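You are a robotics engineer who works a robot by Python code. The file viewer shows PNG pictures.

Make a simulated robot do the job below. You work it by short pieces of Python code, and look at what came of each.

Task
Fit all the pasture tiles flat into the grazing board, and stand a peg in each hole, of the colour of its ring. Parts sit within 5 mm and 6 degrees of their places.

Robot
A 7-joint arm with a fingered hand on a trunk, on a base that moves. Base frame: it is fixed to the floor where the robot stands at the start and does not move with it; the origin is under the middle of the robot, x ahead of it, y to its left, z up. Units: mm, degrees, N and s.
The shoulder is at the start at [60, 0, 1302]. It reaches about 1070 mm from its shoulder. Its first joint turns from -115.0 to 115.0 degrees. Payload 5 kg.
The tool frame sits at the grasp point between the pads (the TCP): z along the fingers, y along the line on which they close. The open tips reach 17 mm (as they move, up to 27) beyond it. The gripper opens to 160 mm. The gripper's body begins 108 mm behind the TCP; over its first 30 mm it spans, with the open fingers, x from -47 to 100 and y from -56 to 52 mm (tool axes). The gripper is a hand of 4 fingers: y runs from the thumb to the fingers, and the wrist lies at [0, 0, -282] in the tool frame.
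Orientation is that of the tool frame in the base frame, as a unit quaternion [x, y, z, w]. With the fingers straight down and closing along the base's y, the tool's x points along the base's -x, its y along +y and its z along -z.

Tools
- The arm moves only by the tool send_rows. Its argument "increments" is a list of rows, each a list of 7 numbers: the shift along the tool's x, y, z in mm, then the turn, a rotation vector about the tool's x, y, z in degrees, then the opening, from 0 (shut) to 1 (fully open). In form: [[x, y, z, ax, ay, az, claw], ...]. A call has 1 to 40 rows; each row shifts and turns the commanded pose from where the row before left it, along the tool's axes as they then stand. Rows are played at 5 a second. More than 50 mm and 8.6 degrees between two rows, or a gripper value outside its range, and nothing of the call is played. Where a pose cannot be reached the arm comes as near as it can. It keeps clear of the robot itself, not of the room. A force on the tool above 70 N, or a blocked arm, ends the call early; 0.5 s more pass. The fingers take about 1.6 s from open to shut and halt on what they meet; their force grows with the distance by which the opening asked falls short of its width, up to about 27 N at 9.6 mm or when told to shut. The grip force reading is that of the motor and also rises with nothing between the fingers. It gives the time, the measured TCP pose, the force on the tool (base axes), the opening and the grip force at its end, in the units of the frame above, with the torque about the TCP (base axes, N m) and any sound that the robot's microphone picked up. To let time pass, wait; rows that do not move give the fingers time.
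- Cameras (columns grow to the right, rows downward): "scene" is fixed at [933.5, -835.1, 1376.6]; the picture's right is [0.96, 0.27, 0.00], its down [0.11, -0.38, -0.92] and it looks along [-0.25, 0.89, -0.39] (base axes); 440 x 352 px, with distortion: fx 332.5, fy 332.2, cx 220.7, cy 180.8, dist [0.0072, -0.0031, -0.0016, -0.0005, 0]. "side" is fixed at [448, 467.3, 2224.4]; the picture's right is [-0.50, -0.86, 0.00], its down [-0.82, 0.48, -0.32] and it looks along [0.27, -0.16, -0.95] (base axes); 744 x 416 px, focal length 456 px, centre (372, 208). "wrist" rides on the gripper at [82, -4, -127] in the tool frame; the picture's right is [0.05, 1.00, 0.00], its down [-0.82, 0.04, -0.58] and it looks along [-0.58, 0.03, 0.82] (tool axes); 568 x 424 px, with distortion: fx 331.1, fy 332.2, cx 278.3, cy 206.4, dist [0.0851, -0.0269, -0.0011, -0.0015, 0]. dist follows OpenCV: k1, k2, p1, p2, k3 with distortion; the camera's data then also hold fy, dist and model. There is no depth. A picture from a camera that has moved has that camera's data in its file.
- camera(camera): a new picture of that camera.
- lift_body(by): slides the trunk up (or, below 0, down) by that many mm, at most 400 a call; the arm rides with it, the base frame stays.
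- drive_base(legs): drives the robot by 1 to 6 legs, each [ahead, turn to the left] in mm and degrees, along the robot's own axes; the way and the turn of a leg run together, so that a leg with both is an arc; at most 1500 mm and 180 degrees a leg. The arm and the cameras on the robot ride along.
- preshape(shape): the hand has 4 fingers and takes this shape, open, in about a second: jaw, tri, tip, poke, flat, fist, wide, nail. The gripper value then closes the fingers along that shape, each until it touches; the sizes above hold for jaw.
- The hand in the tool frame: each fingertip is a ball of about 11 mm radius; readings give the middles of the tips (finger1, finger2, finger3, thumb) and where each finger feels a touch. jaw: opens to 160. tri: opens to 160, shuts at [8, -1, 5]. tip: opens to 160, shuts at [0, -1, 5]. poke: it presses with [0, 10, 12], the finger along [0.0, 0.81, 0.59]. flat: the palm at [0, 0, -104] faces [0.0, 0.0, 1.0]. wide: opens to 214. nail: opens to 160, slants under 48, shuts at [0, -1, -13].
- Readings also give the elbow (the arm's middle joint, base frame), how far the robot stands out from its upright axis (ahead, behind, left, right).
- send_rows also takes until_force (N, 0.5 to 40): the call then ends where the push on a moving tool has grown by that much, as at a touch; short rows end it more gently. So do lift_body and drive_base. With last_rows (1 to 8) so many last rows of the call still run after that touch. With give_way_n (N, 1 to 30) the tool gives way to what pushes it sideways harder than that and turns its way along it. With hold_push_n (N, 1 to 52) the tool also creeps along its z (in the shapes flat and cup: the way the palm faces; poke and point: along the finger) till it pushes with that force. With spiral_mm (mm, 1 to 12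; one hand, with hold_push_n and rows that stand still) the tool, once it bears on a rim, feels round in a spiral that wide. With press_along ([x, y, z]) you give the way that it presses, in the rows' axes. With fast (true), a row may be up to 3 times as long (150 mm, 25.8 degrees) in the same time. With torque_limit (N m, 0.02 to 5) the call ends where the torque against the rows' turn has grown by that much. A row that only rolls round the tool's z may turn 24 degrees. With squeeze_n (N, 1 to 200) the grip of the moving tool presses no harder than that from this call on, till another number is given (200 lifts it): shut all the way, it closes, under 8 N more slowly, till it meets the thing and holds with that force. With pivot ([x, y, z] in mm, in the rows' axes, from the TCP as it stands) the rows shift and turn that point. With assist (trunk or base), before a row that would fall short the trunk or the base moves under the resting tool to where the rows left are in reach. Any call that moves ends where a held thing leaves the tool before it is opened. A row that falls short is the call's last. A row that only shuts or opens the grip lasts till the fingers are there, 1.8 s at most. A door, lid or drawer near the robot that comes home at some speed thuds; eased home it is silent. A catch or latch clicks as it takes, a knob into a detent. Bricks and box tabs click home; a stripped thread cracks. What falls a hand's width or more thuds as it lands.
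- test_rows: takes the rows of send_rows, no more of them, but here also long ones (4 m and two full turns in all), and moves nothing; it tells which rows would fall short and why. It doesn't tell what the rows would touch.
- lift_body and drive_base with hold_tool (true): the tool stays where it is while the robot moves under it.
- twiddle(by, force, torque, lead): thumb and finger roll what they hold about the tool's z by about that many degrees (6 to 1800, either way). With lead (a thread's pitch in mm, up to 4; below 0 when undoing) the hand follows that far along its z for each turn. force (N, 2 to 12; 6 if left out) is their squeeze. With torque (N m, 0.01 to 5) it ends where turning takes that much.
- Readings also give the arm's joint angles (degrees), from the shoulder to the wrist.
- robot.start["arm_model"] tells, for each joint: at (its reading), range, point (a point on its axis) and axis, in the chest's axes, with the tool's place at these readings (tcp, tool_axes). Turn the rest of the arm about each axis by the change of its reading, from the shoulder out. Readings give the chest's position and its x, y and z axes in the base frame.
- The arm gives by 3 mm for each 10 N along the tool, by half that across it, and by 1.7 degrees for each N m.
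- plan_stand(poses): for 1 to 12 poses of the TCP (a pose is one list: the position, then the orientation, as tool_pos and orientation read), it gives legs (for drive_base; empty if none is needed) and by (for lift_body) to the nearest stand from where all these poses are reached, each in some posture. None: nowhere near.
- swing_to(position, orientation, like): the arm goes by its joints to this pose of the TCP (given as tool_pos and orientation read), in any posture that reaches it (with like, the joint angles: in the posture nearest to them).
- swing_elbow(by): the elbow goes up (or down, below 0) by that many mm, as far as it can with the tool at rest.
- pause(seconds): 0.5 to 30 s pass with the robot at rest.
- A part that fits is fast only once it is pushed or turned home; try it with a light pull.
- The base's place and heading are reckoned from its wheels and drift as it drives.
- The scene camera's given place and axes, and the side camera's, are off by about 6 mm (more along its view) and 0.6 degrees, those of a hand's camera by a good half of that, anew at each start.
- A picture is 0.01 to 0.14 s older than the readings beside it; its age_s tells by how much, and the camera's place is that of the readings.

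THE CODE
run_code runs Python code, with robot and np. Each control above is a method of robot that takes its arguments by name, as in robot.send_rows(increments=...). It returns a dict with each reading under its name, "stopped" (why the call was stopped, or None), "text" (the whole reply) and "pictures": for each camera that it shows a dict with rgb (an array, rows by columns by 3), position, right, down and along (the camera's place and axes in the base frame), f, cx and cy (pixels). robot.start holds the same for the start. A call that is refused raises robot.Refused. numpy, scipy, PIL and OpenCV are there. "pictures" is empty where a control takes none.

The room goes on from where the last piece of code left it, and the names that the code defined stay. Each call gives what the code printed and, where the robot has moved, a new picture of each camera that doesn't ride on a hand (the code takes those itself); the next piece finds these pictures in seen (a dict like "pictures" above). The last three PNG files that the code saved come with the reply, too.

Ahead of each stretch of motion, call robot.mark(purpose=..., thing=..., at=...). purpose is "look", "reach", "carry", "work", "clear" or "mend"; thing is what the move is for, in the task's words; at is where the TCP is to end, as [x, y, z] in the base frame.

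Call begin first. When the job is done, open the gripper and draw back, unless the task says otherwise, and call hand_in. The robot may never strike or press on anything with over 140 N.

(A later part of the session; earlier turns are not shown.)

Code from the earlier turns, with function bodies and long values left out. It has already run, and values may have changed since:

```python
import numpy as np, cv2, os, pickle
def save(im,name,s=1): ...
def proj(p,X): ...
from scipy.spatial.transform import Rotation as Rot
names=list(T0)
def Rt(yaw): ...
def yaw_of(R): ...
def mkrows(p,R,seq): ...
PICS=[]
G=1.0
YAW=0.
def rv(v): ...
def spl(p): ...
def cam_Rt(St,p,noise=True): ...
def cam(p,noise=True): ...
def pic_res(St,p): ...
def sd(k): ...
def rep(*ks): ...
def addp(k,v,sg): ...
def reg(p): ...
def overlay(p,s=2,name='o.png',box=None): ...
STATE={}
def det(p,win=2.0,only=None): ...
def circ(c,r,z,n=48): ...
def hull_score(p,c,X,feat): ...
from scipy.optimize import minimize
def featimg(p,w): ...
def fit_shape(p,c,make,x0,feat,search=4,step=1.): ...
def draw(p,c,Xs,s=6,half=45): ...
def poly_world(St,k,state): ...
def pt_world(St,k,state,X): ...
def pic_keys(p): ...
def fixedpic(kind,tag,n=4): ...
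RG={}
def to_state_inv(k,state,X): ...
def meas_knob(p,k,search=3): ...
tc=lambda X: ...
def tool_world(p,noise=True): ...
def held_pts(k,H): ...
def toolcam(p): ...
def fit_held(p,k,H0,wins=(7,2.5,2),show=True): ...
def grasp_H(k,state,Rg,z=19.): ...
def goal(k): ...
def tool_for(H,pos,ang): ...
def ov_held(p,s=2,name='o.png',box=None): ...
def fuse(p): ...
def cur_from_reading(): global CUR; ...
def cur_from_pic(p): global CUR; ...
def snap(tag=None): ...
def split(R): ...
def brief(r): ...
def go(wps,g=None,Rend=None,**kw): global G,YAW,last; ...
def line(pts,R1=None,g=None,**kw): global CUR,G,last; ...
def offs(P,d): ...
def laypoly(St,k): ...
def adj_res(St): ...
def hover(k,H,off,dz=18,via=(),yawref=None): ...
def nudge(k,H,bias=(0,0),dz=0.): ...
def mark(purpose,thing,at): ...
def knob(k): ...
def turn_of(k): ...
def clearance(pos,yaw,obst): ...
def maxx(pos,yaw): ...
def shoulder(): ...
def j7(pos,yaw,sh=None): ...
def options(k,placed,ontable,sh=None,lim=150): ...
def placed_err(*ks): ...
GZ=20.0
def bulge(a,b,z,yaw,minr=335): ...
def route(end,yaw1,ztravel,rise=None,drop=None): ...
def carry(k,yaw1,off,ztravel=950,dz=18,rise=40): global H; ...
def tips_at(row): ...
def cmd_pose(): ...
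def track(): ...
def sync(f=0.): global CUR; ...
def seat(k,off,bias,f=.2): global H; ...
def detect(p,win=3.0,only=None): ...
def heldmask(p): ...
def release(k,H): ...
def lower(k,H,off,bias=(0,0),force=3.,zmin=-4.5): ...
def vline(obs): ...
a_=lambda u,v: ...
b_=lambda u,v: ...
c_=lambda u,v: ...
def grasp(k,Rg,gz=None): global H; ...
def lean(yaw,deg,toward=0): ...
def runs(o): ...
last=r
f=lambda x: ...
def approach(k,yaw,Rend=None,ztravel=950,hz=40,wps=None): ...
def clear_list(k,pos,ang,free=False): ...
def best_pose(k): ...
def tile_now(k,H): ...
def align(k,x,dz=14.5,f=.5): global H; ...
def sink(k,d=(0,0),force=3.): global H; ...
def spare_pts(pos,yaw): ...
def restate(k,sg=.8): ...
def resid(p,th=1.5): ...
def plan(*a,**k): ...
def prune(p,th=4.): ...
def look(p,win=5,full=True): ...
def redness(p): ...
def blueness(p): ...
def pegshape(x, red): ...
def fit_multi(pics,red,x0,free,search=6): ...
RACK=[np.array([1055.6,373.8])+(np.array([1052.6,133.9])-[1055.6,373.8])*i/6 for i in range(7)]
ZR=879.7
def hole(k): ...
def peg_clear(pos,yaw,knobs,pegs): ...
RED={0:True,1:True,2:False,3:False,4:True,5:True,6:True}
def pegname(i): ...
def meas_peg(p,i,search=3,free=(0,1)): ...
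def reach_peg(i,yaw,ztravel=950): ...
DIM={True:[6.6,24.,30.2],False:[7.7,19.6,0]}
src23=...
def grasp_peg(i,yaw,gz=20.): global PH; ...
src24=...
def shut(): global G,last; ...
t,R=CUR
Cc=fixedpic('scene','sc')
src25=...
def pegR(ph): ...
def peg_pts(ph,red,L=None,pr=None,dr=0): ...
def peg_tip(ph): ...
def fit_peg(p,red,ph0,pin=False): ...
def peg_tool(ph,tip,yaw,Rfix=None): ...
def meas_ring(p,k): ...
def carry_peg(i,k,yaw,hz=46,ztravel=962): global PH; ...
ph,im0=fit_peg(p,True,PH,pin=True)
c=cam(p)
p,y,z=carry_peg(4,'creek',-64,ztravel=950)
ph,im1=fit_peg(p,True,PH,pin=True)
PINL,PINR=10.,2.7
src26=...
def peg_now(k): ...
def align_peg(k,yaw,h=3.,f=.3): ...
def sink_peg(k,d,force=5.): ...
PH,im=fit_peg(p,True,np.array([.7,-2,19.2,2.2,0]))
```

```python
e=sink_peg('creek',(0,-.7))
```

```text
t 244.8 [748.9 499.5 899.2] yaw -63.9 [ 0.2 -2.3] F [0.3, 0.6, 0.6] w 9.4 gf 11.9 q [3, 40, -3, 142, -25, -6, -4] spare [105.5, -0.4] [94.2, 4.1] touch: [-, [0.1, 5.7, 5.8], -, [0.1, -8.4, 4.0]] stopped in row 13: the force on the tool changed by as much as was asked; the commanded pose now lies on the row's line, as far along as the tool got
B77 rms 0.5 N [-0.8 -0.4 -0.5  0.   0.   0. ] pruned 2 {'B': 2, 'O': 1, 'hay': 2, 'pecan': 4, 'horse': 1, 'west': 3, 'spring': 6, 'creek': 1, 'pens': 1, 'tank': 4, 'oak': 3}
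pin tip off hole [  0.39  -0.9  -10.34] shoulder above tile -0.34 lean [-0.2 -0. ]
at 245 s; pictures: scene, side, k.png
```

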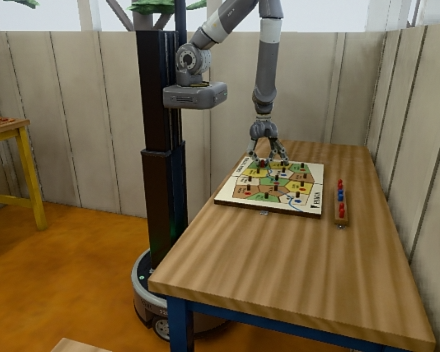

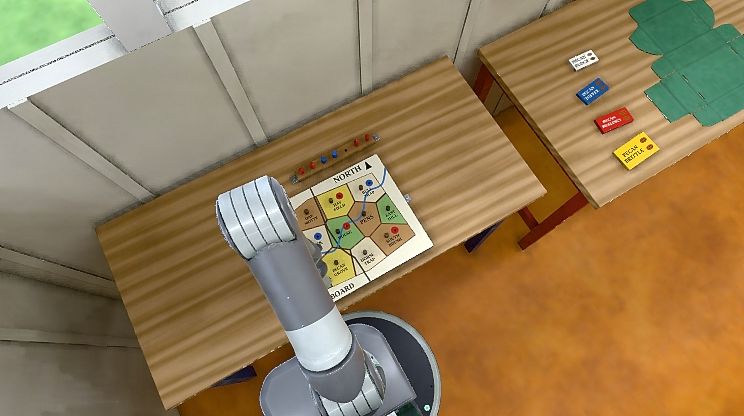

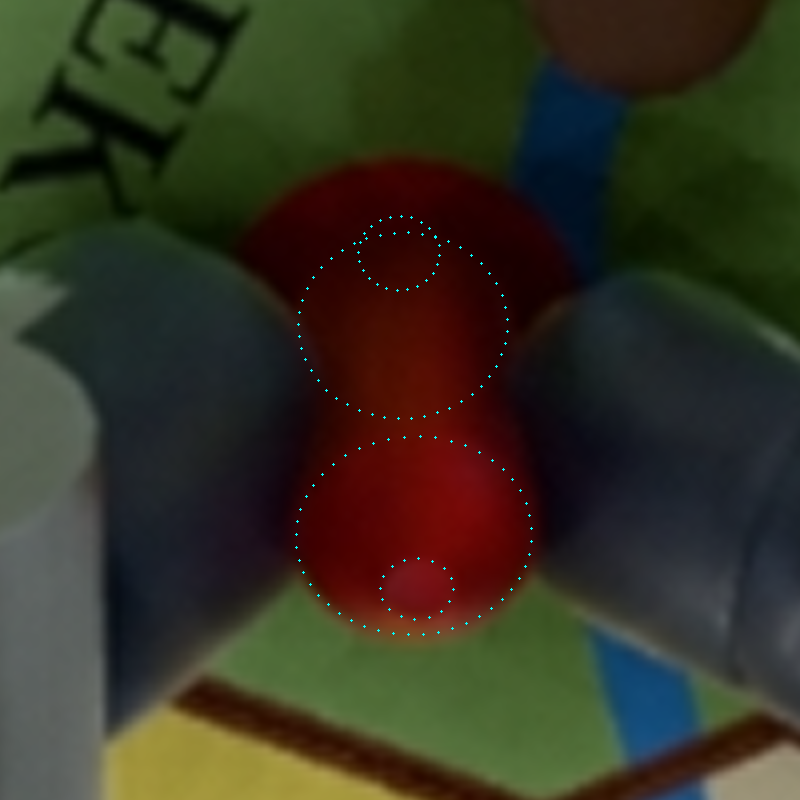

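```python
src27=r'''
PLACED={}
def release_peg(i,k):
    t,R=CUR;mark('clear',pegname(i),t+[0,0,45])
    g0=.12 if RED[i] else .135
    line([t,t+[0,0,2],t+[0,0,5]],R,g=[g0,g0+.04,g0+.08])
    restate(k);p=snap();look(p,3);placed_err(k);PLACED[k]=i
    Y=hole(k);r_,h1,h2=DIM[RED[i]];x=[*Y[:2],r_,Y[2],Y[2]+h1,Y[2]+h2];im=draw(p,cam(p),[pegshape(x,RED[i])],s=6,half=45);save(im,'rel.png')
def reach_peg(i,yaw,ztravel=950):
    K=np.r_[RACK[i],ZR];mark('reach',pegname(i),K+[0,0,GZ])
    go(route(K+[0,0,GZ+36],yaw,ztravel,rise=33),g=0.3,gspan=(.3,.9))
    p=snap();look(p,5);x,v=meas_peg(p,i)
    if v<3: save(p['rgb'],'chk.png',2);raise RuntimeError('peg not seen')
    RACK[i]=x[:2];save(draw(p,cam(p),[pegshape(x,RED[i])],s=4,half=70),'o.png');return p
'''
exec(src27)
release_peg(4,'creek')
p=reach_peg(6,-88)
```

```text
t 246.5 [748.5 498.9 903.1] yaw -63.9 [ 0.2 -2.3] F [-0.1, 0.3, -0.6] w 32.4 gf 0.1 q [3, 39, -2, 143, -25, -5, -4] spare [120.6, -11.5] [120.9, -10.6]
B78 rms 0.5 N [-0.5  0.2 -0.1 -0.  -0.  -0. ] pruned 0 {'B': 2, 'O': 1, 'hay': 3, 'pecan': 4, 'horse': 3, 'north': 1, 'west': 3, 'spring': 6, 'creek': 4, 'pens': 3, 'tank': 4, 'oak': 3}
creek off its place [ 0.76  0.15 -0.09] sd [0.21 0.25 0.12]
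t 249.8 [1052.8  133.8  935.6] yaw -88.2 [0.1 0.1] F [-0.3, 0.3, 0.3] w 45.8 gf 0.0 q [37, 71, 12, 51, -32, 69, -48] spare [125.1, -15.1] [124.9, -15.0]
B79 rms 0.6 N [ 0.4 -0.3  0.6 -0.   0.  -0.1] pruned 0 {'B': 1, 'O': 2, 'plum': 1}
peg 6 [1052.26  134.35    6.6   879.7   903.7   908.7 ] moved [-0.34  0.45] score 4.8
at 250 s; pictures: scene, side, rel.png, o.png
```

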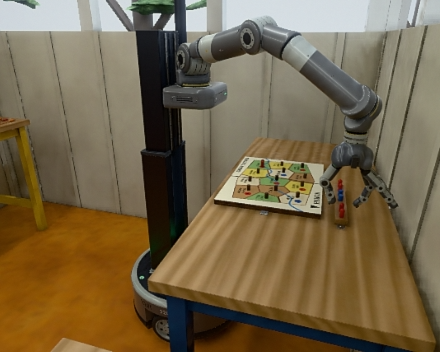

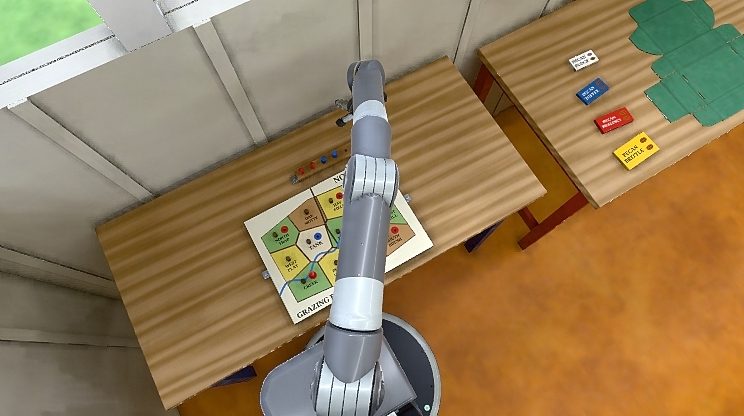

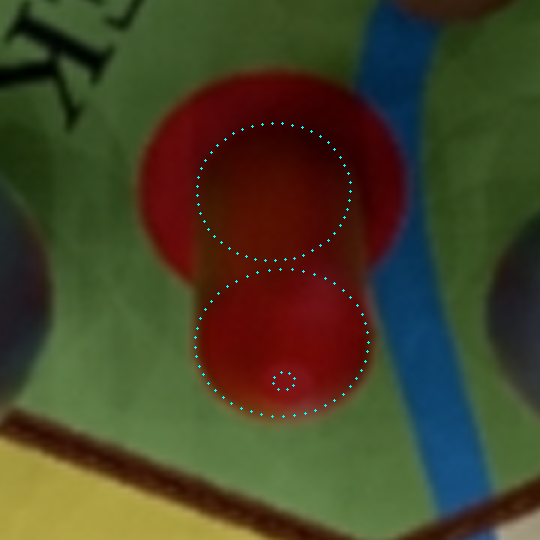

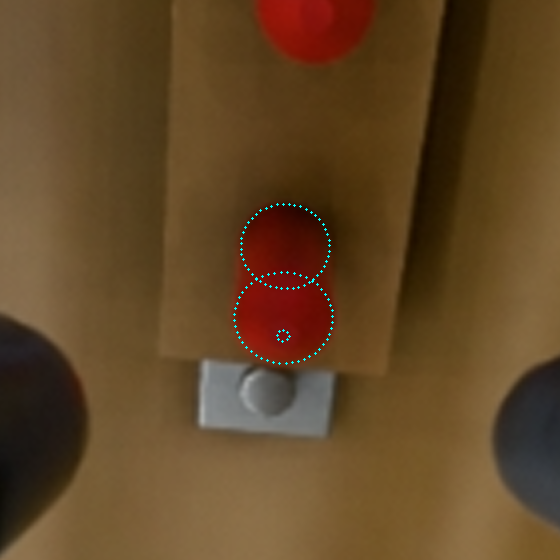

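```python
src28=r'''
def carry_peg(i,k,yaw,hz=46,ztravel=960):
    global PH,CUR,last,YAW
    PH=PH+[0,-.8,0,2.,0]
    tp_,R_=peg_tool(PH,hole(k)+[0,0,hz-PINL],yaw);mark('carry',pegname(i),hole(k)+[0,0,20])
    t,R=CUR;pre=mkrows(t,R,[(t+[0,0,z],R,0) for z in(3,9,18)]);CUR=(t+[0,0,18],R)
    rows,y=plan(route(tp_,yaw,ztravel,rise=28),None,R_);rows=pre+rows;CUR=(t,R)
    tx=robot.test_rows(increments=rows)['text']
    if not tx.startswith('every row is in reach'): raise RuntimeError(tx)
    last=robot.send_rows(increments=rows);YAW=y;cur_from_reading();brief(last)
    if last['stopped']: raise RuntimeError(last['stopped'])
    p=snap();PH,im=fit_peg(p,RED[i],PH);look(p,5);y,z,im2=meas_ring(p,k);save(np.hstack([im,im2]),'k2.png')
    if np.linalg.norm((y+z)/2-hole(k)[:2])>2.5: raise RuntimeError('ring moved')
    RG[k]=to_state_inv(k,STATE[k],(y+z)/2);return p
'''
exec(src28)
grasp_peg(6,-88)
p=carry_peg(6,'winter',-95)
e,d=align_peg('winter',-95)
```

```text
cmd [1052.2  134.   936.9] actual-cmd [ 1.54 -0.97 -0.55] [ 0.11  0.31 -0.18]
t 251.5 [1054.3  135.5  899.1] yaw -87.8 [ 0.2 -0.1] F [-0.1, 0.7, -0.8] w 28.3 gf 0.0 q [37, 75, 12, 49, -32, 66, -47] spare [123.1, -13.5] [123.8, -14.5]
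B80 rms 0.5 N [-0.4 -0.8  0.6 -0.   0.   0.1] pruned 0 {'O': 2}
peg 6 [1052.11  134.27    6.6   879.7   903.7   908.7 ] moved [-0.15 -0.08] score 4.6
peg in tool [ 0.3 -1.1  4.6]
t 253.2 [1053.2  134.   899.3] yaw -87.7 [ 0.1 -0.1] F [-0.4, -0.5, 0.3] w 12.4 gf 12.0 q [37, 75, 12, 49, -32, 67, -48] spare [111.6, -4.5] [105.8, -0.8] mean force: [0.1, 0.03, -0.1] touch: [-, [-1.0, 6.1, 5.4], -, [-0.1, -7.9, 4.1]]
t 256.2 [744.9 216.1 948.4] yaw -95.3 [-0.3 -1.8] F [0.5, 0.0, 0.4] w 12.4 gf 12.0 q [56, 38, 11, 124, -23, 22, -31] spare [94.2, 3.7] [103.0, 2.2] touch: [-, [-1.6, 5.8, 4.6], -, [-0.6, -8.6, 3.9]]
peg held [-0.76 -1.33 19.27  2.49  1.49 -0.02] tip [-0.5  -1.76 29.26] score 5.7
B81 rms 0.4 N [ 0.1  1.  -0.5 -0.1 -0.1  0.3] pruned 0 {'B': 2, 'O': 2, 'winter': 4, 'horse': 1, 'east': 4, 'plum': 3, 'pens': 3}
winter ring [-0.03 -0.23] 7.9 hole [ 0.   -0.12] 7.9
cmd [743.8 217.9 945.7] actual-cmd [ 1.15 -0.92  1.68] [-0.02 -0.01  0.19]
t 257.6 [744.  217.7 910.7] yaw -94.9 [-1.5 -2. ] F [0.2, 0.4, -0.5] w 12.4 gf 12.5 q [52, 42, 7, 123, -24, 15, -27] spare [94.2, 3.7] [103.0, 2.2] touch: [-, [-0.9, 5.4, 5.1], -, [-0.6, -7.9, 4.6]]
B82 rms 0.3 N [ 0.4 -0.4  0.1 -0.  -0.  -0. ] pruned 0 {'B': 2, 'O': 2, 'winter': 4, 'horse': 1, 'east': 4, 'plum': 3, 'pens': 3}
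pin tip off hole [-0.02 -0.06  3.04] shoulder above tile 13.03 lean [-0.3  0.1]
cmd [743.2 217.4 911.7] actual-cmd [ 0.53 -0.36  0.3 ] [0.1  0.3  0.13]
at 258 s; pictures: scene, side, k2.png, k.png
```

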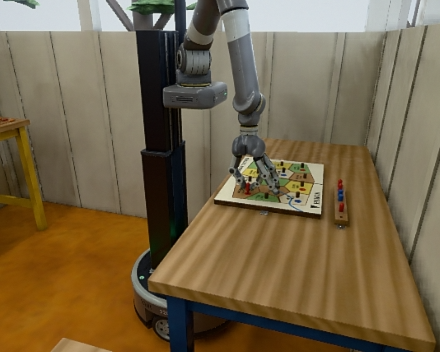

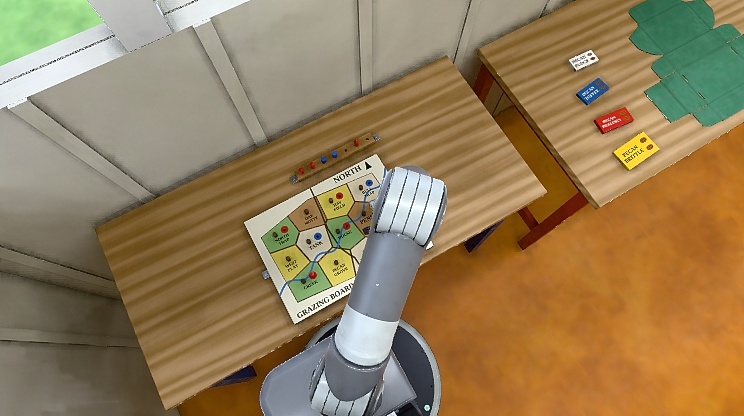

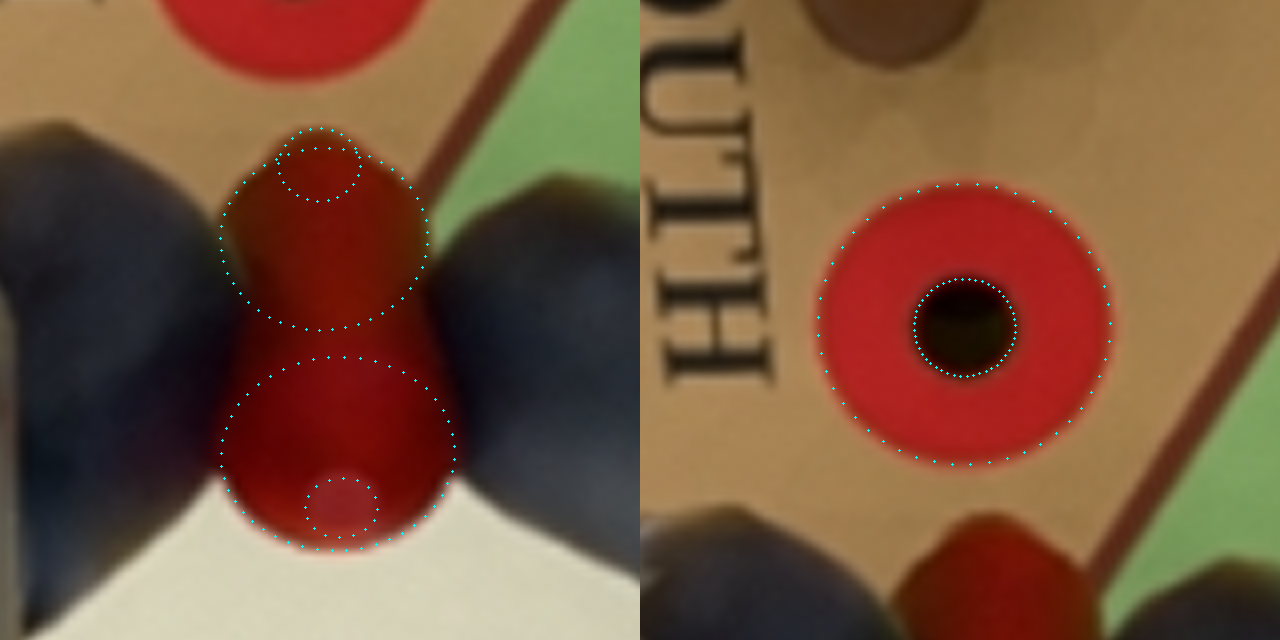

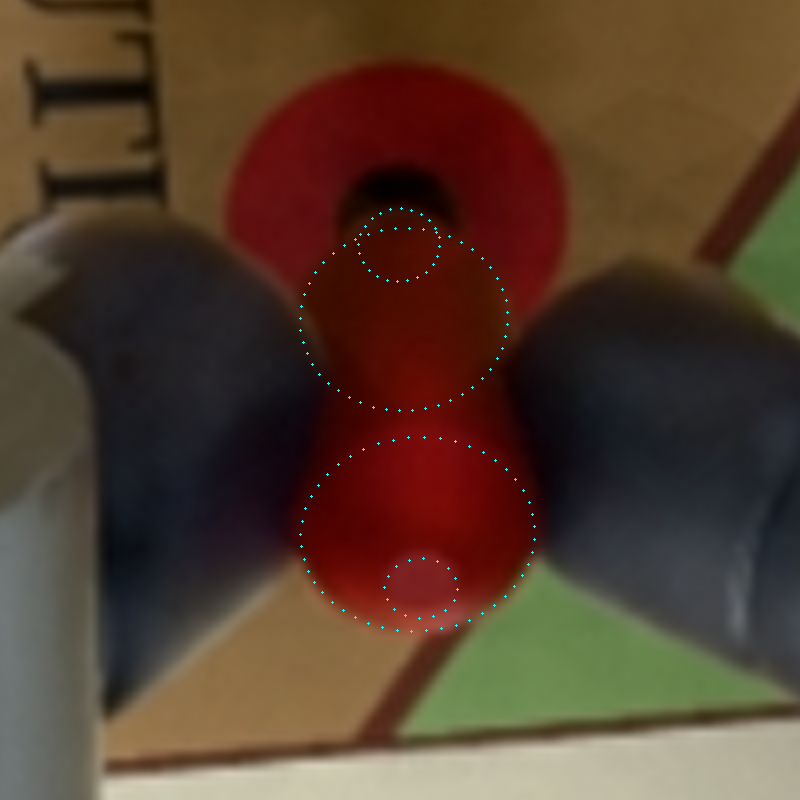

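```python
e=sink_peg('winter',(0,0))
assert e[2]<-9
release_peg(6,'winter')
p=reach_peg(5,-88)
```

```text
t 260.9 [743.2 217.1 898.1] yaw -94.9 [-1.5 -2. ] F [-0.3, 0.2, 1.8] w 12.5 gf 12.1 q [51, 44, 6, 123, -24, 13, -26] spare [94.2, 3.7] [103.0, 2.2] touch: [-, [-0.8, 5.7, 5.1], -, [-0.7, -8.0, 3.3]] stopped in row 14: the force on the tool changed by as much as was asked; the commanded pose now lies on the row's line, as far along as the tool got
B83 rms 1.0 N [ 0.3  0.1  0.4 -0.   0.1 -0.1] pruned 0 {'B': 2, 'O': 2, 'winter': 5, 'horse': 2, 'east': 4, 'plum': 3, 'pens': 3}
pin tip off hole [ -0.38  -0.71 -10.54] shoulder above tile -0.55 lean [-0.3  0.1]
t 262.4 [744.  216.3 902.1] yaw -94.9 [-1.5 -2. ] F [0.7, -1.2, -0.5] w 31.0 gf 0.1 q [51, 44, 6, 123, -24, 14, -26] spare [123.6, -12.9] [120.6, -11.5]
B84 rms 0.3 N [-0.5 -0.3  0.2 -0.1  0.  -0. ] pruned 0 {'B': 2, 'O': 2, 'winter': 5, 'horse': 2, 'east': 4, 'plum': 3, 'pens': 3}
winter off its place [-0.12 -0.91  0.03] sd [0.2  0.22 0.15]
t 264.7 [1052.5  172.7  936.4] yaw -88.1 [0.1 0.1] F [-0.2, 0.1, 0.1] w 46.2 gf 0.1 q [35, 67, 11, 59, -30, 64, -43] spare [124.5, -14.6] [125.1, -14.1]
B85 rms 0.4 N [ 0.2  1.1 -0.5  0.1 -0.1 -0.1] pruned 0 {'B': 2, 'O': 2, 'plum': 2}
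peg 5 [1052.9   173.91    6.6   879.7   903.7   908.7 ] moved [-0.2   0.02] score 4.7
at 265 s; pictures: scene, side, k.png, rel.png, o.png
```

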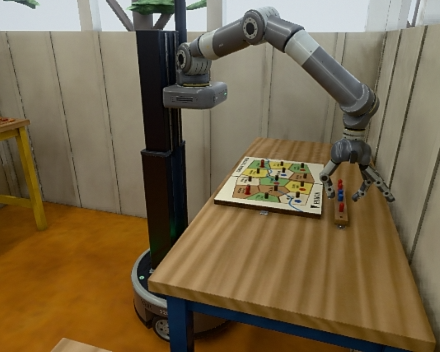

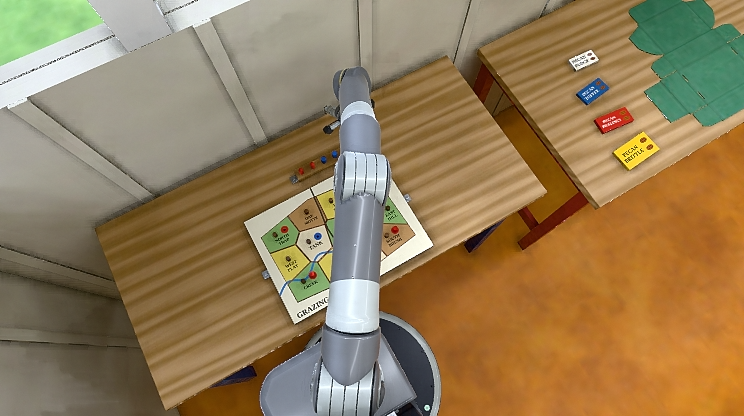

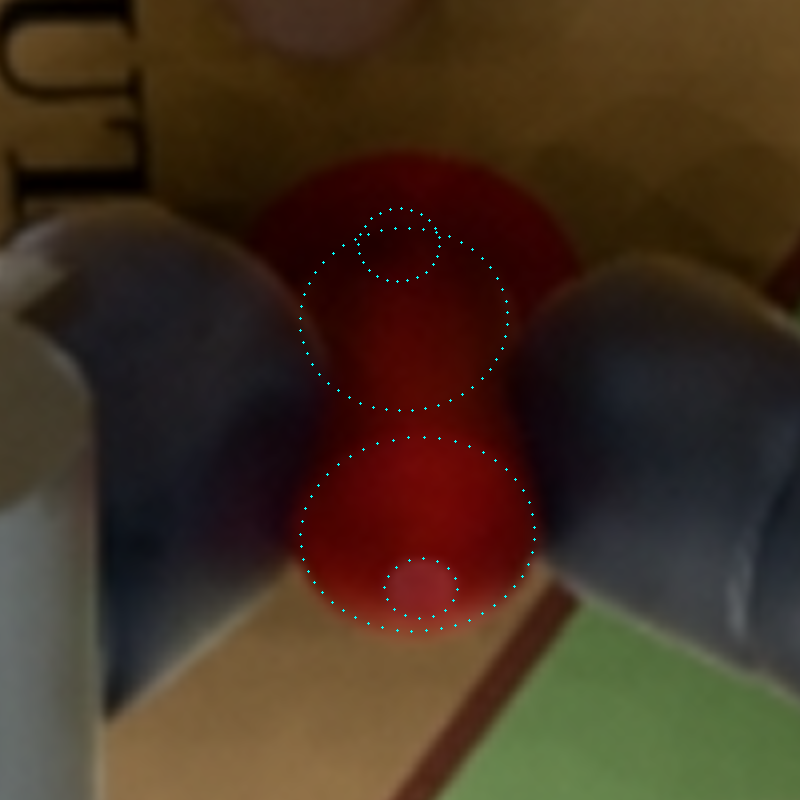

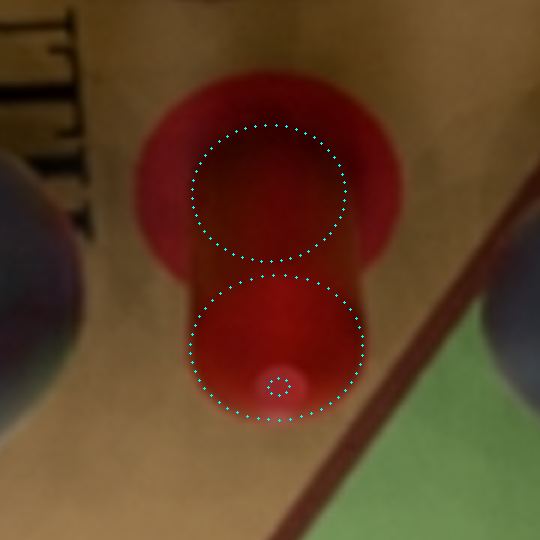

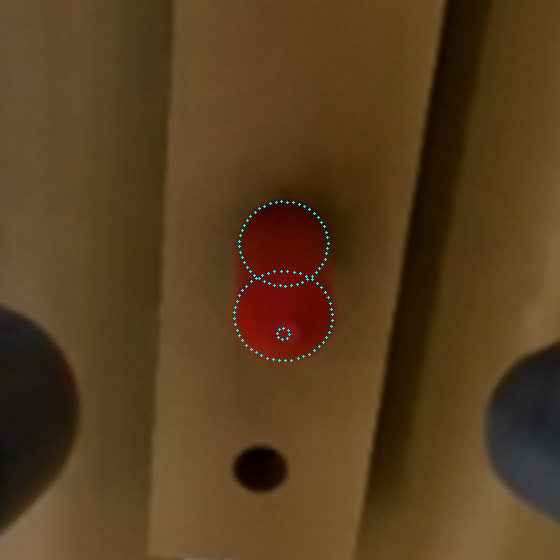

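```python
grasp_peg(5,-88)
p=carry_peg(5,'spring',-88)
e,d=align_peg('spring',-88)
print('clear',peg_clear(CUR[0],yaw_of(CUR[1]),[knob(j) for j in names],[hole(j)[:2] for j in PLACED]))
```

```text
cmd [1052.8  173.9  936.9] actual-cmd [ 0.33  0.05 -0.45] [ 0.18  0.23 -0.07]
t 266.3 [1054.8  174.4  899.7] yaw -88.2 [-0.  -0.2] F [1.6, 0.3, -0.2] w 28.1 gf 0.0 q [35, 71, 11, 57, -30, 62, -42] spare [124.5, -14.6] [124.4, -13.6]
B86 rms 0.2 N [-0.2 -0.5  0.4  0.   0.1  0.1] pruned 0 {'B': 2, 'O': 2, 'plum': 2}
peg 5 [1053.01  174.16    6.6   879.7   903.7   908.7 ] moved [0.12 0.25] score 4.0
peg in tool [ 0.5 -1.4  5.1]
t 267.8 [1054.4  173.7  899.8] yaw -88.1 [ 0.1 -0. ] F [0.4, 0.3, 0.1] w 10.7 gf 12.5 q [35, 71, 11, 57, -30, 61, -42] spare [112.4, -3.7] [112.2, -3.6] mean force: [0.07, 0.03, 0.18] touch: [-, [0.3, 6.0, 6.0], -, [1.6, -7.9, 3.8]]
t 270.6 [829.4 336.2 946.3] yaw -87.9 [ 0.1 -2. ] F [0.2, 0.1, -0.2] w 10.5 gf 12.0 q [36, 38, 11, 124, -23, 21, -18] spare [94.6, 4.7] [106.9, -1.3] touch: [-, [0.3, 6.4, 6.0], -, [1.3, -8.6, 3.8]]
peg held [ 0.36 -1.46 19.98  2.41  1.11 -0.04] tip [ 0.55 -1.88 29.97] score 4.7
B87 rms 0.7 N [ 0.5  0.1  0.2 -0.1  0.  -0.1] pruned 1 {'B': 4, 'O': 2, 'hay': 3, 'pecan': 2, 'horse': 4, 'spring': 6, 'east': 3, 'plum': 3, 'pens': 2, 'tank': 2, 'oak': 5}
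spring ring [-0.25 -0.04] 9.3 hole [-0.28  0.  ] 7.2
cmd [829.3 337.1 945.5] actual-cmd [ 1.4  -0.38  0.52] [-0.02 -0.02 -0.11]
t 272.0 [827.8 337.7 913. ] yaw -88.0 [-1.  -2.2] F [-0.6, -0.4, 0.2] w 10.5 gf 11.9 q [32, 42, 7, 124, -24, 15, -14] spare [94.6, 4.7] [106.9, -1.3] touch: [-, [-0.2, 5.9, 6.2], -, [0.8, -8.2, 4.4]]
B88 rms 0.6 N [ 0.9  0.1  0.3  0.1 -0.   0. ] pruned 0 {'B': 3, 'O': 1, 'hay': 3, 'pecan': 2, 'horse': 3, 'spring': 5, 'east': 3, 'plum': 3, 'pens': 2, 'tank': 2, 'oak': 3}
pin tip off hole [-0.57  0.43  3.75] shoulder above tile 13.75 lean [-0.2  0.1]
cmd [828.6 337.5 912.4] actual-cmd [0.25 0.28 1.02] [ 0.12  0.25 -0.02]
clear 11.479691820152155
at 272 s; pictures: scene, side, k2.png, k.png
```

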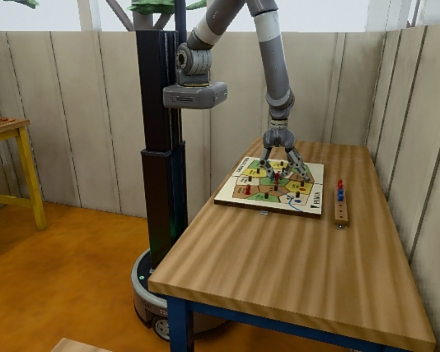

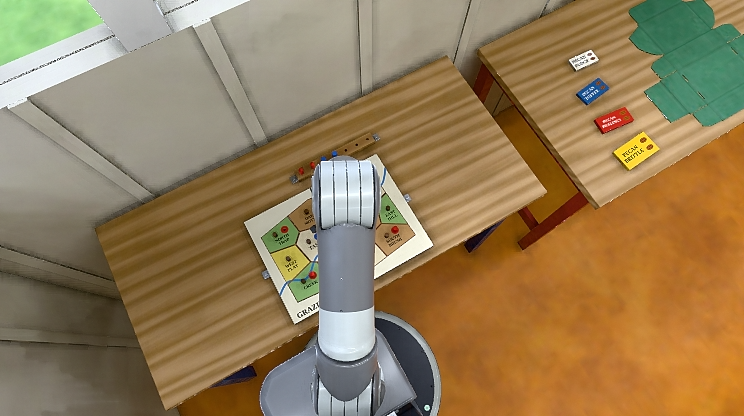

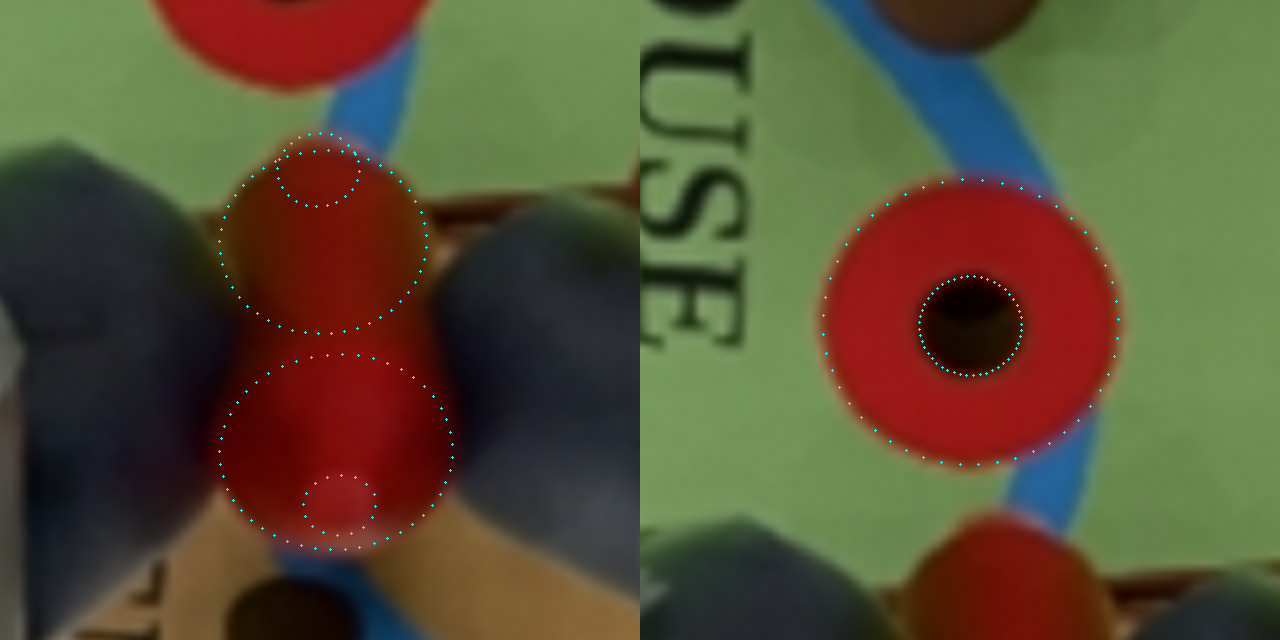

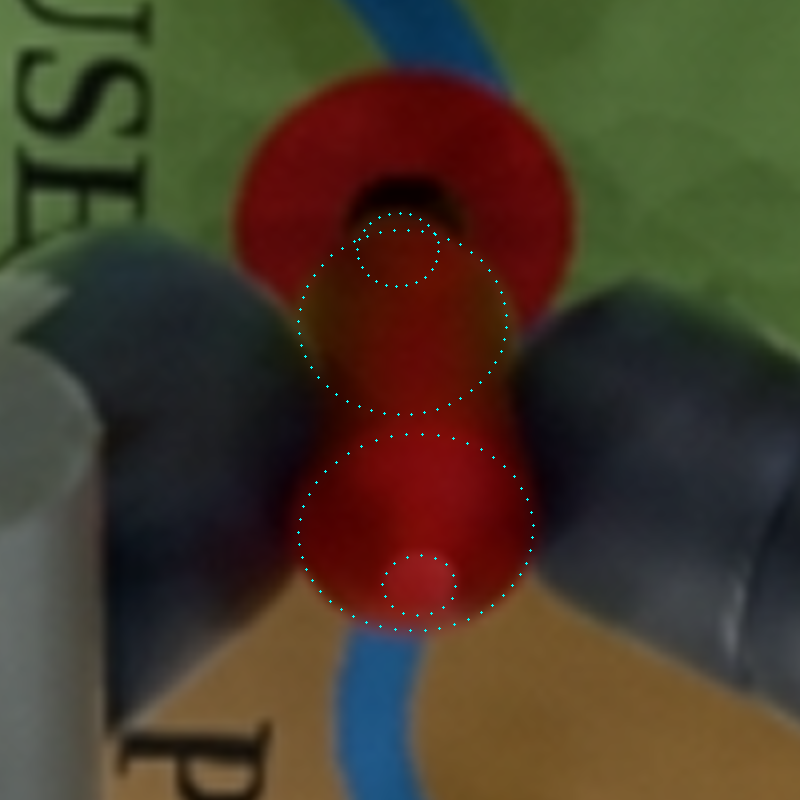

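```python
e=sink_peg('spring',(.5,-.1))
assert e[2]<-9
release_peg(5,'spring')
p=reach_peg(2,-92)
```

```text
t 275.3 [830.  337.8 897.6] yaw -88.0 [-1.  -2.2] F [-0.5, 0.2, 1.0] w 10.7 gf 12.1 q [31, 44, 6, 123, -23, 13, -14] spare [94.6, 4.7] [106.9, -1.3] touch: [-, [0.2, 6.0, 5.0], -, [0.4, -8.2, 3.9]] stopped in row 14: the force on the tool changed by as much as was asked; the commanded pose now lies on the row's line, as far along as the tool got
B89 rms 0.9 N [-0.4 -0.7  0.3  0.   0.   0. ] pruned 3 {'B': 2, 'O': 1, 'hay': 3, 'pecan': 2, 'horse': 2, 'spring': 2, 'east': 3, 'plum': 3, 'pens': 2, 'tank': 2, 'oak': 3}
pin tip off hole [  0.01  -1.05 -10.89] shoulder above tile -0.89 lean [-0.2  0.1]
t 277.0 [830.4 336.8 903.9] yaw -88.0 [-1.  -2.2] F [0.5, -1.4, 0.6] w 33.1 gf 0.0 q [31, 44, 6, 123, -23, 14, -14] spare [122.9, -13.2] [122.8, -14.3]
B90 rms 0.5 N [-1.   0.8 -0.4  0.1 -0.   0. ] pruned 0 {'B': 2, 'O': 1, 'hay': 3, 'pecan': 2, 'horse': 2, 'spring': 6, 'east': 3, 'plum': 3, 'pens': 3, 'tank': 2, 'oak': 3}
spring off its place [-0.66 -1.2   0.15] sd [0.23 0.27 0.16]
t 279.1 [1055.7  293.5  936. ] yaw -91.8 [-0.  -0.2] F [-0.4, -0.4, -0.2] w 48.1 gf 0.3 q [26, 60, 10, 75, -26, 54, -26] spare [122.7, -12.1] [123.0, -12.8]
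B91 rms 0.4 N [ 0.1 -0.4  0.1 -0.1  0.   0. ] pruned 0 {'B': 1, 'O': 2, 'hay': 2, 'plum': 1}
peg 2 [1054.42  293.95    7.7   879.7   899.3   879.7 ] moved [-0.18  0.12] score 6.2
at 279 s; pictures: scene, side, k.png, rel.png, o.png
```

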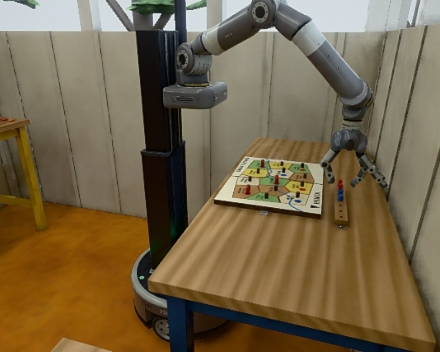

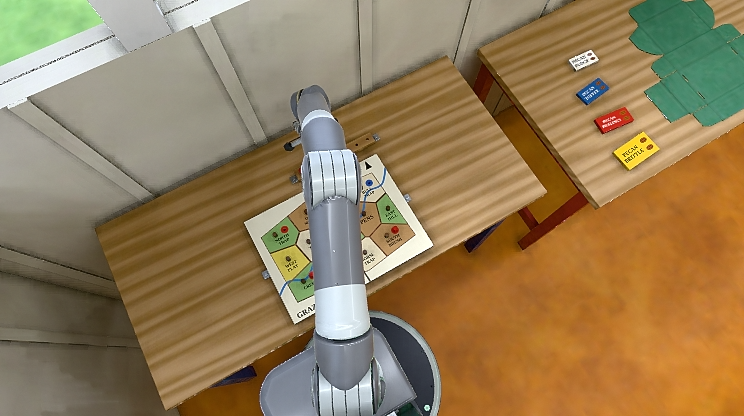

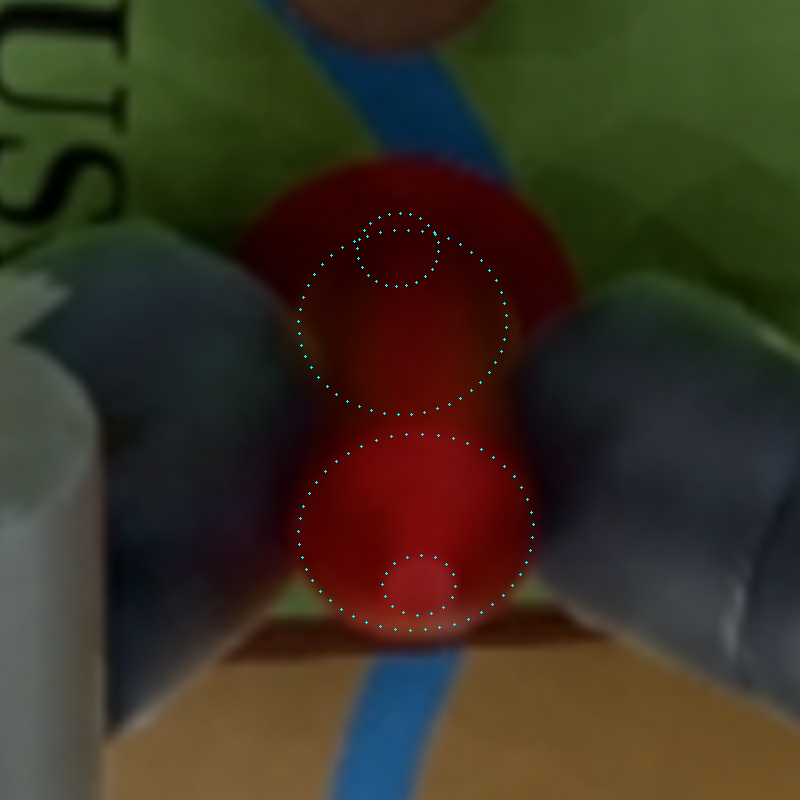

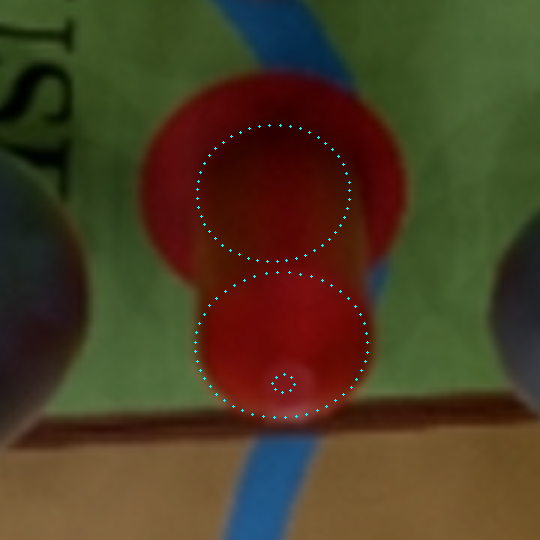

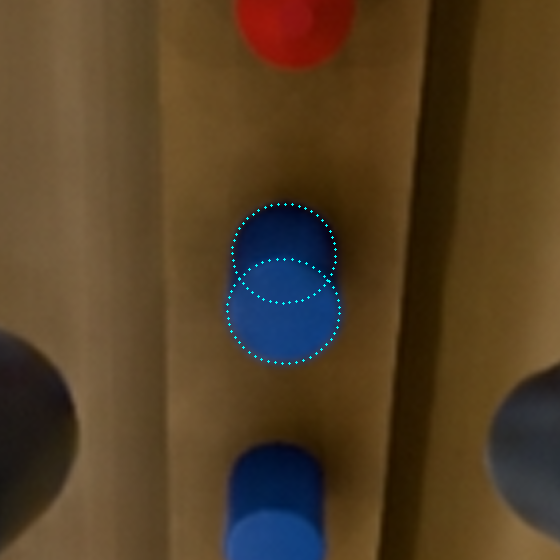

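```python
grasp_peg(2,-92)
p=carry_peg(2,'tank',-94)
e,d=align_peg('tank',-94)
print('clear',peg_clear(CUR[0],yaw_of(CUR[1]),[knob(j) for j in names],[hole(j)[:2] for j in PLACED]))
```

```text
cmd [1054.4  293.5  936.7] actual-cmd [ 0.77 -0.69 -0.12] [-0.05  0.09  0.25]
t 280.7 [1055.6  293.6  900.8] yaw -92.3 [-0.1 -0.1] F [0.7, -1.4, 0.1] w 28.2 gf 0.1 q [26, 64, 10, 74, -26, 51, -24] spare [122.7, -12.1] [123.0, -12.8]
B92 rms 0.4 N [ 0.3  0.  -0.4 -0.  -0.1  0. ] pruned 0 {'B': 1, 'O': 2, 'hay': 2, 'plum': 1}
peg 2 [1054.49  293.85    7.7   879.7   899.3   879.7 ] moved [ 0.08 -0.1 ] score 5.5
peg in tool [-0.  -1.2  6. ]
t 282.2 [1055.6  293.9  900.7] yaw -92.3 [-0.1 -0.3] F [0.3, 0.1, -0.4] w 11.1 gf 12.3 q [26, 64, 10, 74, -26, 51, -24] spare [108.2, -2.1] [110.9, -2.8] mean force: [-0.06, 0.18, -0.08] touch: [-, [-0.1, 6.5, 6.1], -, [-0.4, -8.7, 4.3]]
t 285.0 [844.1 429.1 947.4] yaw -93.6 [-0.1 -1.5] F [0.1, 0.0, 0.6] w 11.3 gf 12.0 q [21, 36, 8, 127, -20, 19, -2] spare [104.6, 0.1] [99.1, 3.7] touch: [-, [0.4, 6.9, 5.9], -, [-0.3, -8.8, 3.2]]
peg held [-0.16 -1.11 20.92  1.39  1.74 -0.2 ] tip [ 0.15 -1.35 30.91] score 4.7
B93 rms 0.7 N [ 0.   0.3  0.1 -0.  -0.1 -0. ] pruned 0 {'B': 4, 'O': 2, 'hay': 4, 'pecan': 4, 'horse': 2, 'north': 3, 'west': 1, 'spring': 2, 'creek': 2, 'east': 3, 'plum': 5, 'pens': 4, 'tank': 5, 'oak': 5}
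tank ring [ 0.06 -0.15] 7.1 hole [ 0.06 -0.05] 7.6
cmd [844.9 428.3 946.9] actual-cmd [-0.72 -0.45  0.67] [-0.14  0.24  0.24]
t 286.4 [846.2 429.3 913. ] yaw -93.8 [-1.6 -1.5] F [0.1, -0.2, 0.3] w 11.3 gf 12.0 q [15, 41, 3, 126, -20, 14, 3] spare [104.6, 0.1] [99.1, 3.7] touch: [-, [-0.3, 6.6, 6.2], -, [0.1, -7.9, 3.8]]
B94 rms 0.6 N [ 0.1 -0.2  1.1 -0.1  0.1 -0.1] pruned 0 {'B': 3, 'hay': 3, 'pecan': 3, 'horse': 1, 'north': 3, 'west': 2, 'spring': 2, 'creek': 2, 'east': 2, 'plum': 5, 'pens': 4, 'tank': 5, 'oak': 4}
pin tip off hole [0.59 0.65 3.19] shoulder above tile 13.19 lean [0.1 0.2]
cmd [845.9 429.6 913.6] actual-cmd [0.09 0.36 0.22] [ 0.15 -0.    0.08]
clear 12.052924429935146
at 286 s; pictures: scene, side, k2.png, k.png
```

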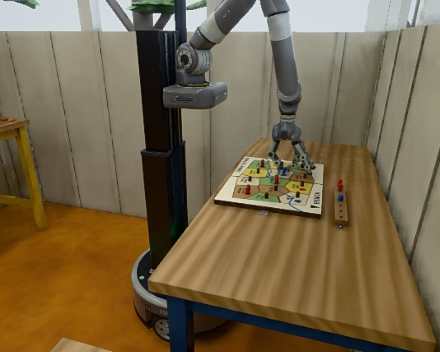

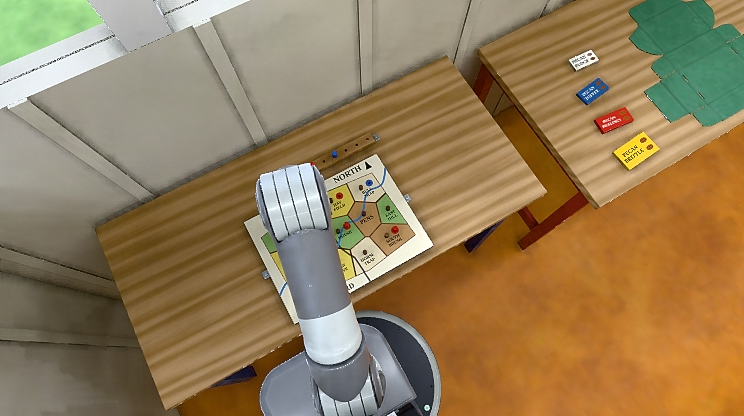

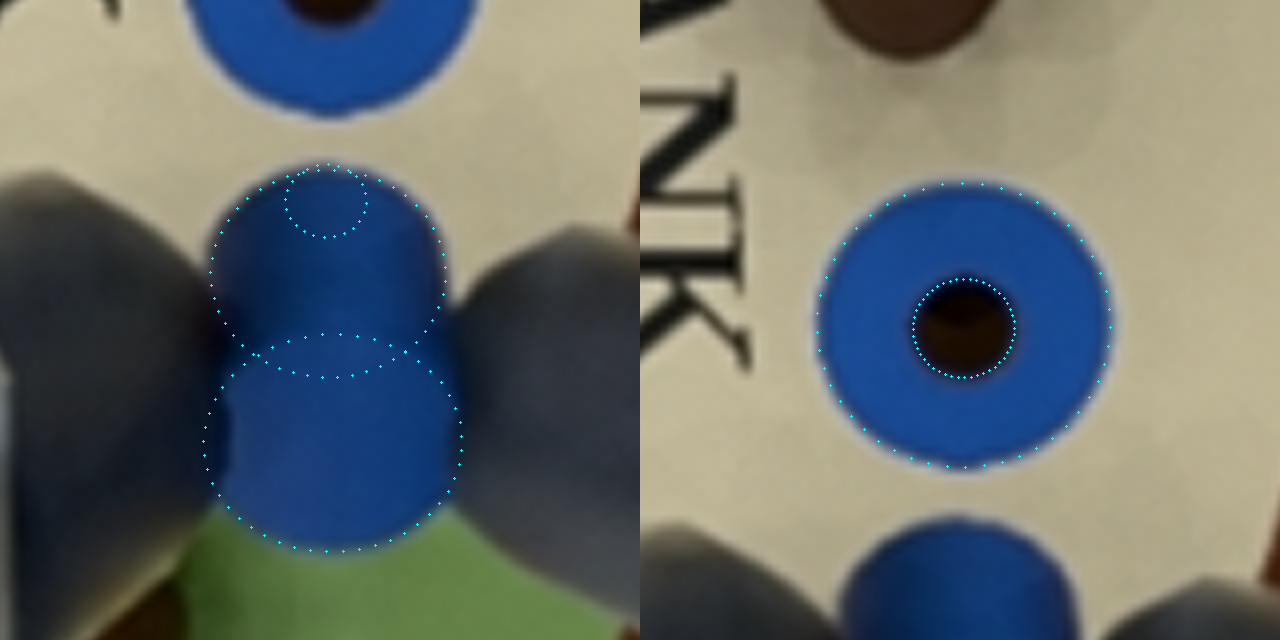

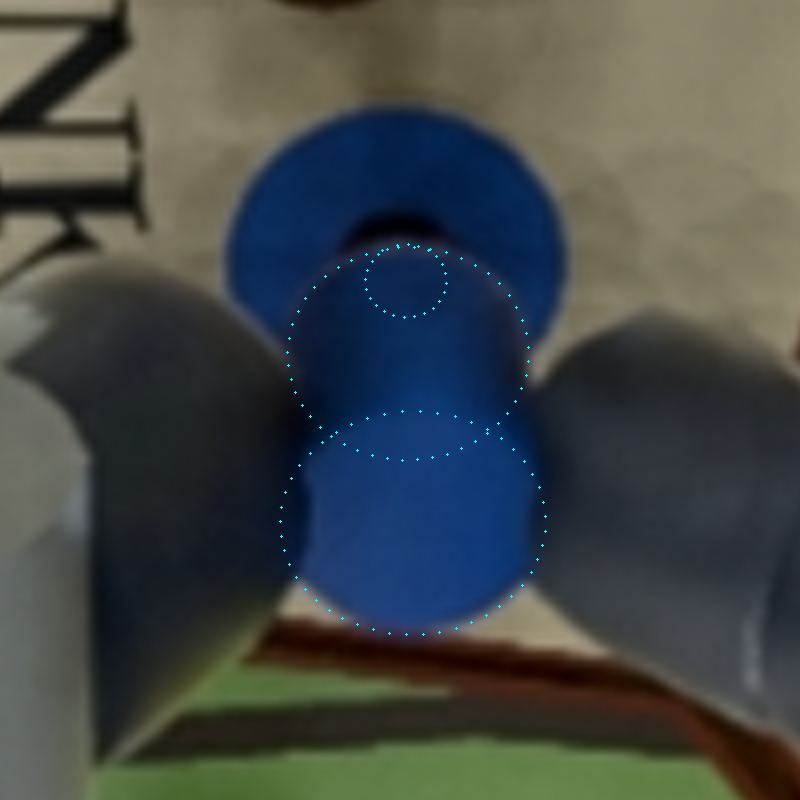

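```python
e=sink_peg('tank',(-.55,0.))
assert e[2]<-9
release_peg(2,'tank')
p=reach_peg(0,-88)
```

```text
t 289.9 [846.4 429.3 898.3] yaw -93.8 [-1.6 -1.5] F [0.3, -0.3, 2.2] w 11.7 gf 11.7 q [15, 43, 3, 125, -20, 12, 4] spare [106.1, 0.8] [99.1, 3.7] touch: [-, [0.2, 6.9, 6.4], -, [-1.2, -8.8, 4.1]] stopped in row 14: the force on the tool changed by as much as was asked; the commanded pose now lies on the row's line, as far along as the tool got
B95 rms 1.1 N [-0.5  0.4  0.7  0.  -0.  -0.1] pruned 2 {'B': 1, 'hay': 3, 'pecan': 2, 'north': 3, 'west': 2, 'spring': 2, 'creek': 3, 'east': 2, 'plum': 3, 'pens': 4, 'tank': 5, 'oak': 2}
pin tip off hole [  0.04   0.21 -11.12] shoulder above tile -1.12 lean [0.1 0.2]
t 291.6 [845.4 429.  904.7] yaw -93.8 [-1.6 -1.5] F [-0.5, -0.6, 0.6] w 33.6 gf 0.0 q [15, 42, 3, 125, -20, 13, 4] spare [122.6, -12.7] [120.2, -10.6]
B96 rms 0.3 N [-0.1  0.  -0.8 -0.   0.1 -0. ] pruned 0 {'B': 2, 'hay': 3, 'pecan': 2, 'north': 3, 'west': 2, 'spring': 4, 'creek': 3, 'east': 2, 'plum': 4, 'pens': 4, 'tank': 6, 'oak': 5}
tank off its place [ 0.17 -0.05  0.2 ] sd [0.23 0.26 0.13]
t 293.3 [1055.3  373.9  934.2] yaw -88.1 [-0.   0.5] F [0.7, 0.0, 0.0] w 46.6 gf 0.1 q [20, 58, 10, 81, -26, 50, -21] spare [124.4, -14.9] [125.5, -14.8]
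B97 rms 0.4 N [ 0.   0.4  0.1 -0.1 -0.  -0.1] pruned 1 {'O': 1, 'hay': 1}
peg 0 [1058.78  373.94    6.6   879.7   903.7   908.7 ] moved [3.18 0.14] score 4.8
at 293 s; pictures: scene, side, k.png, rel.png, o.png
```

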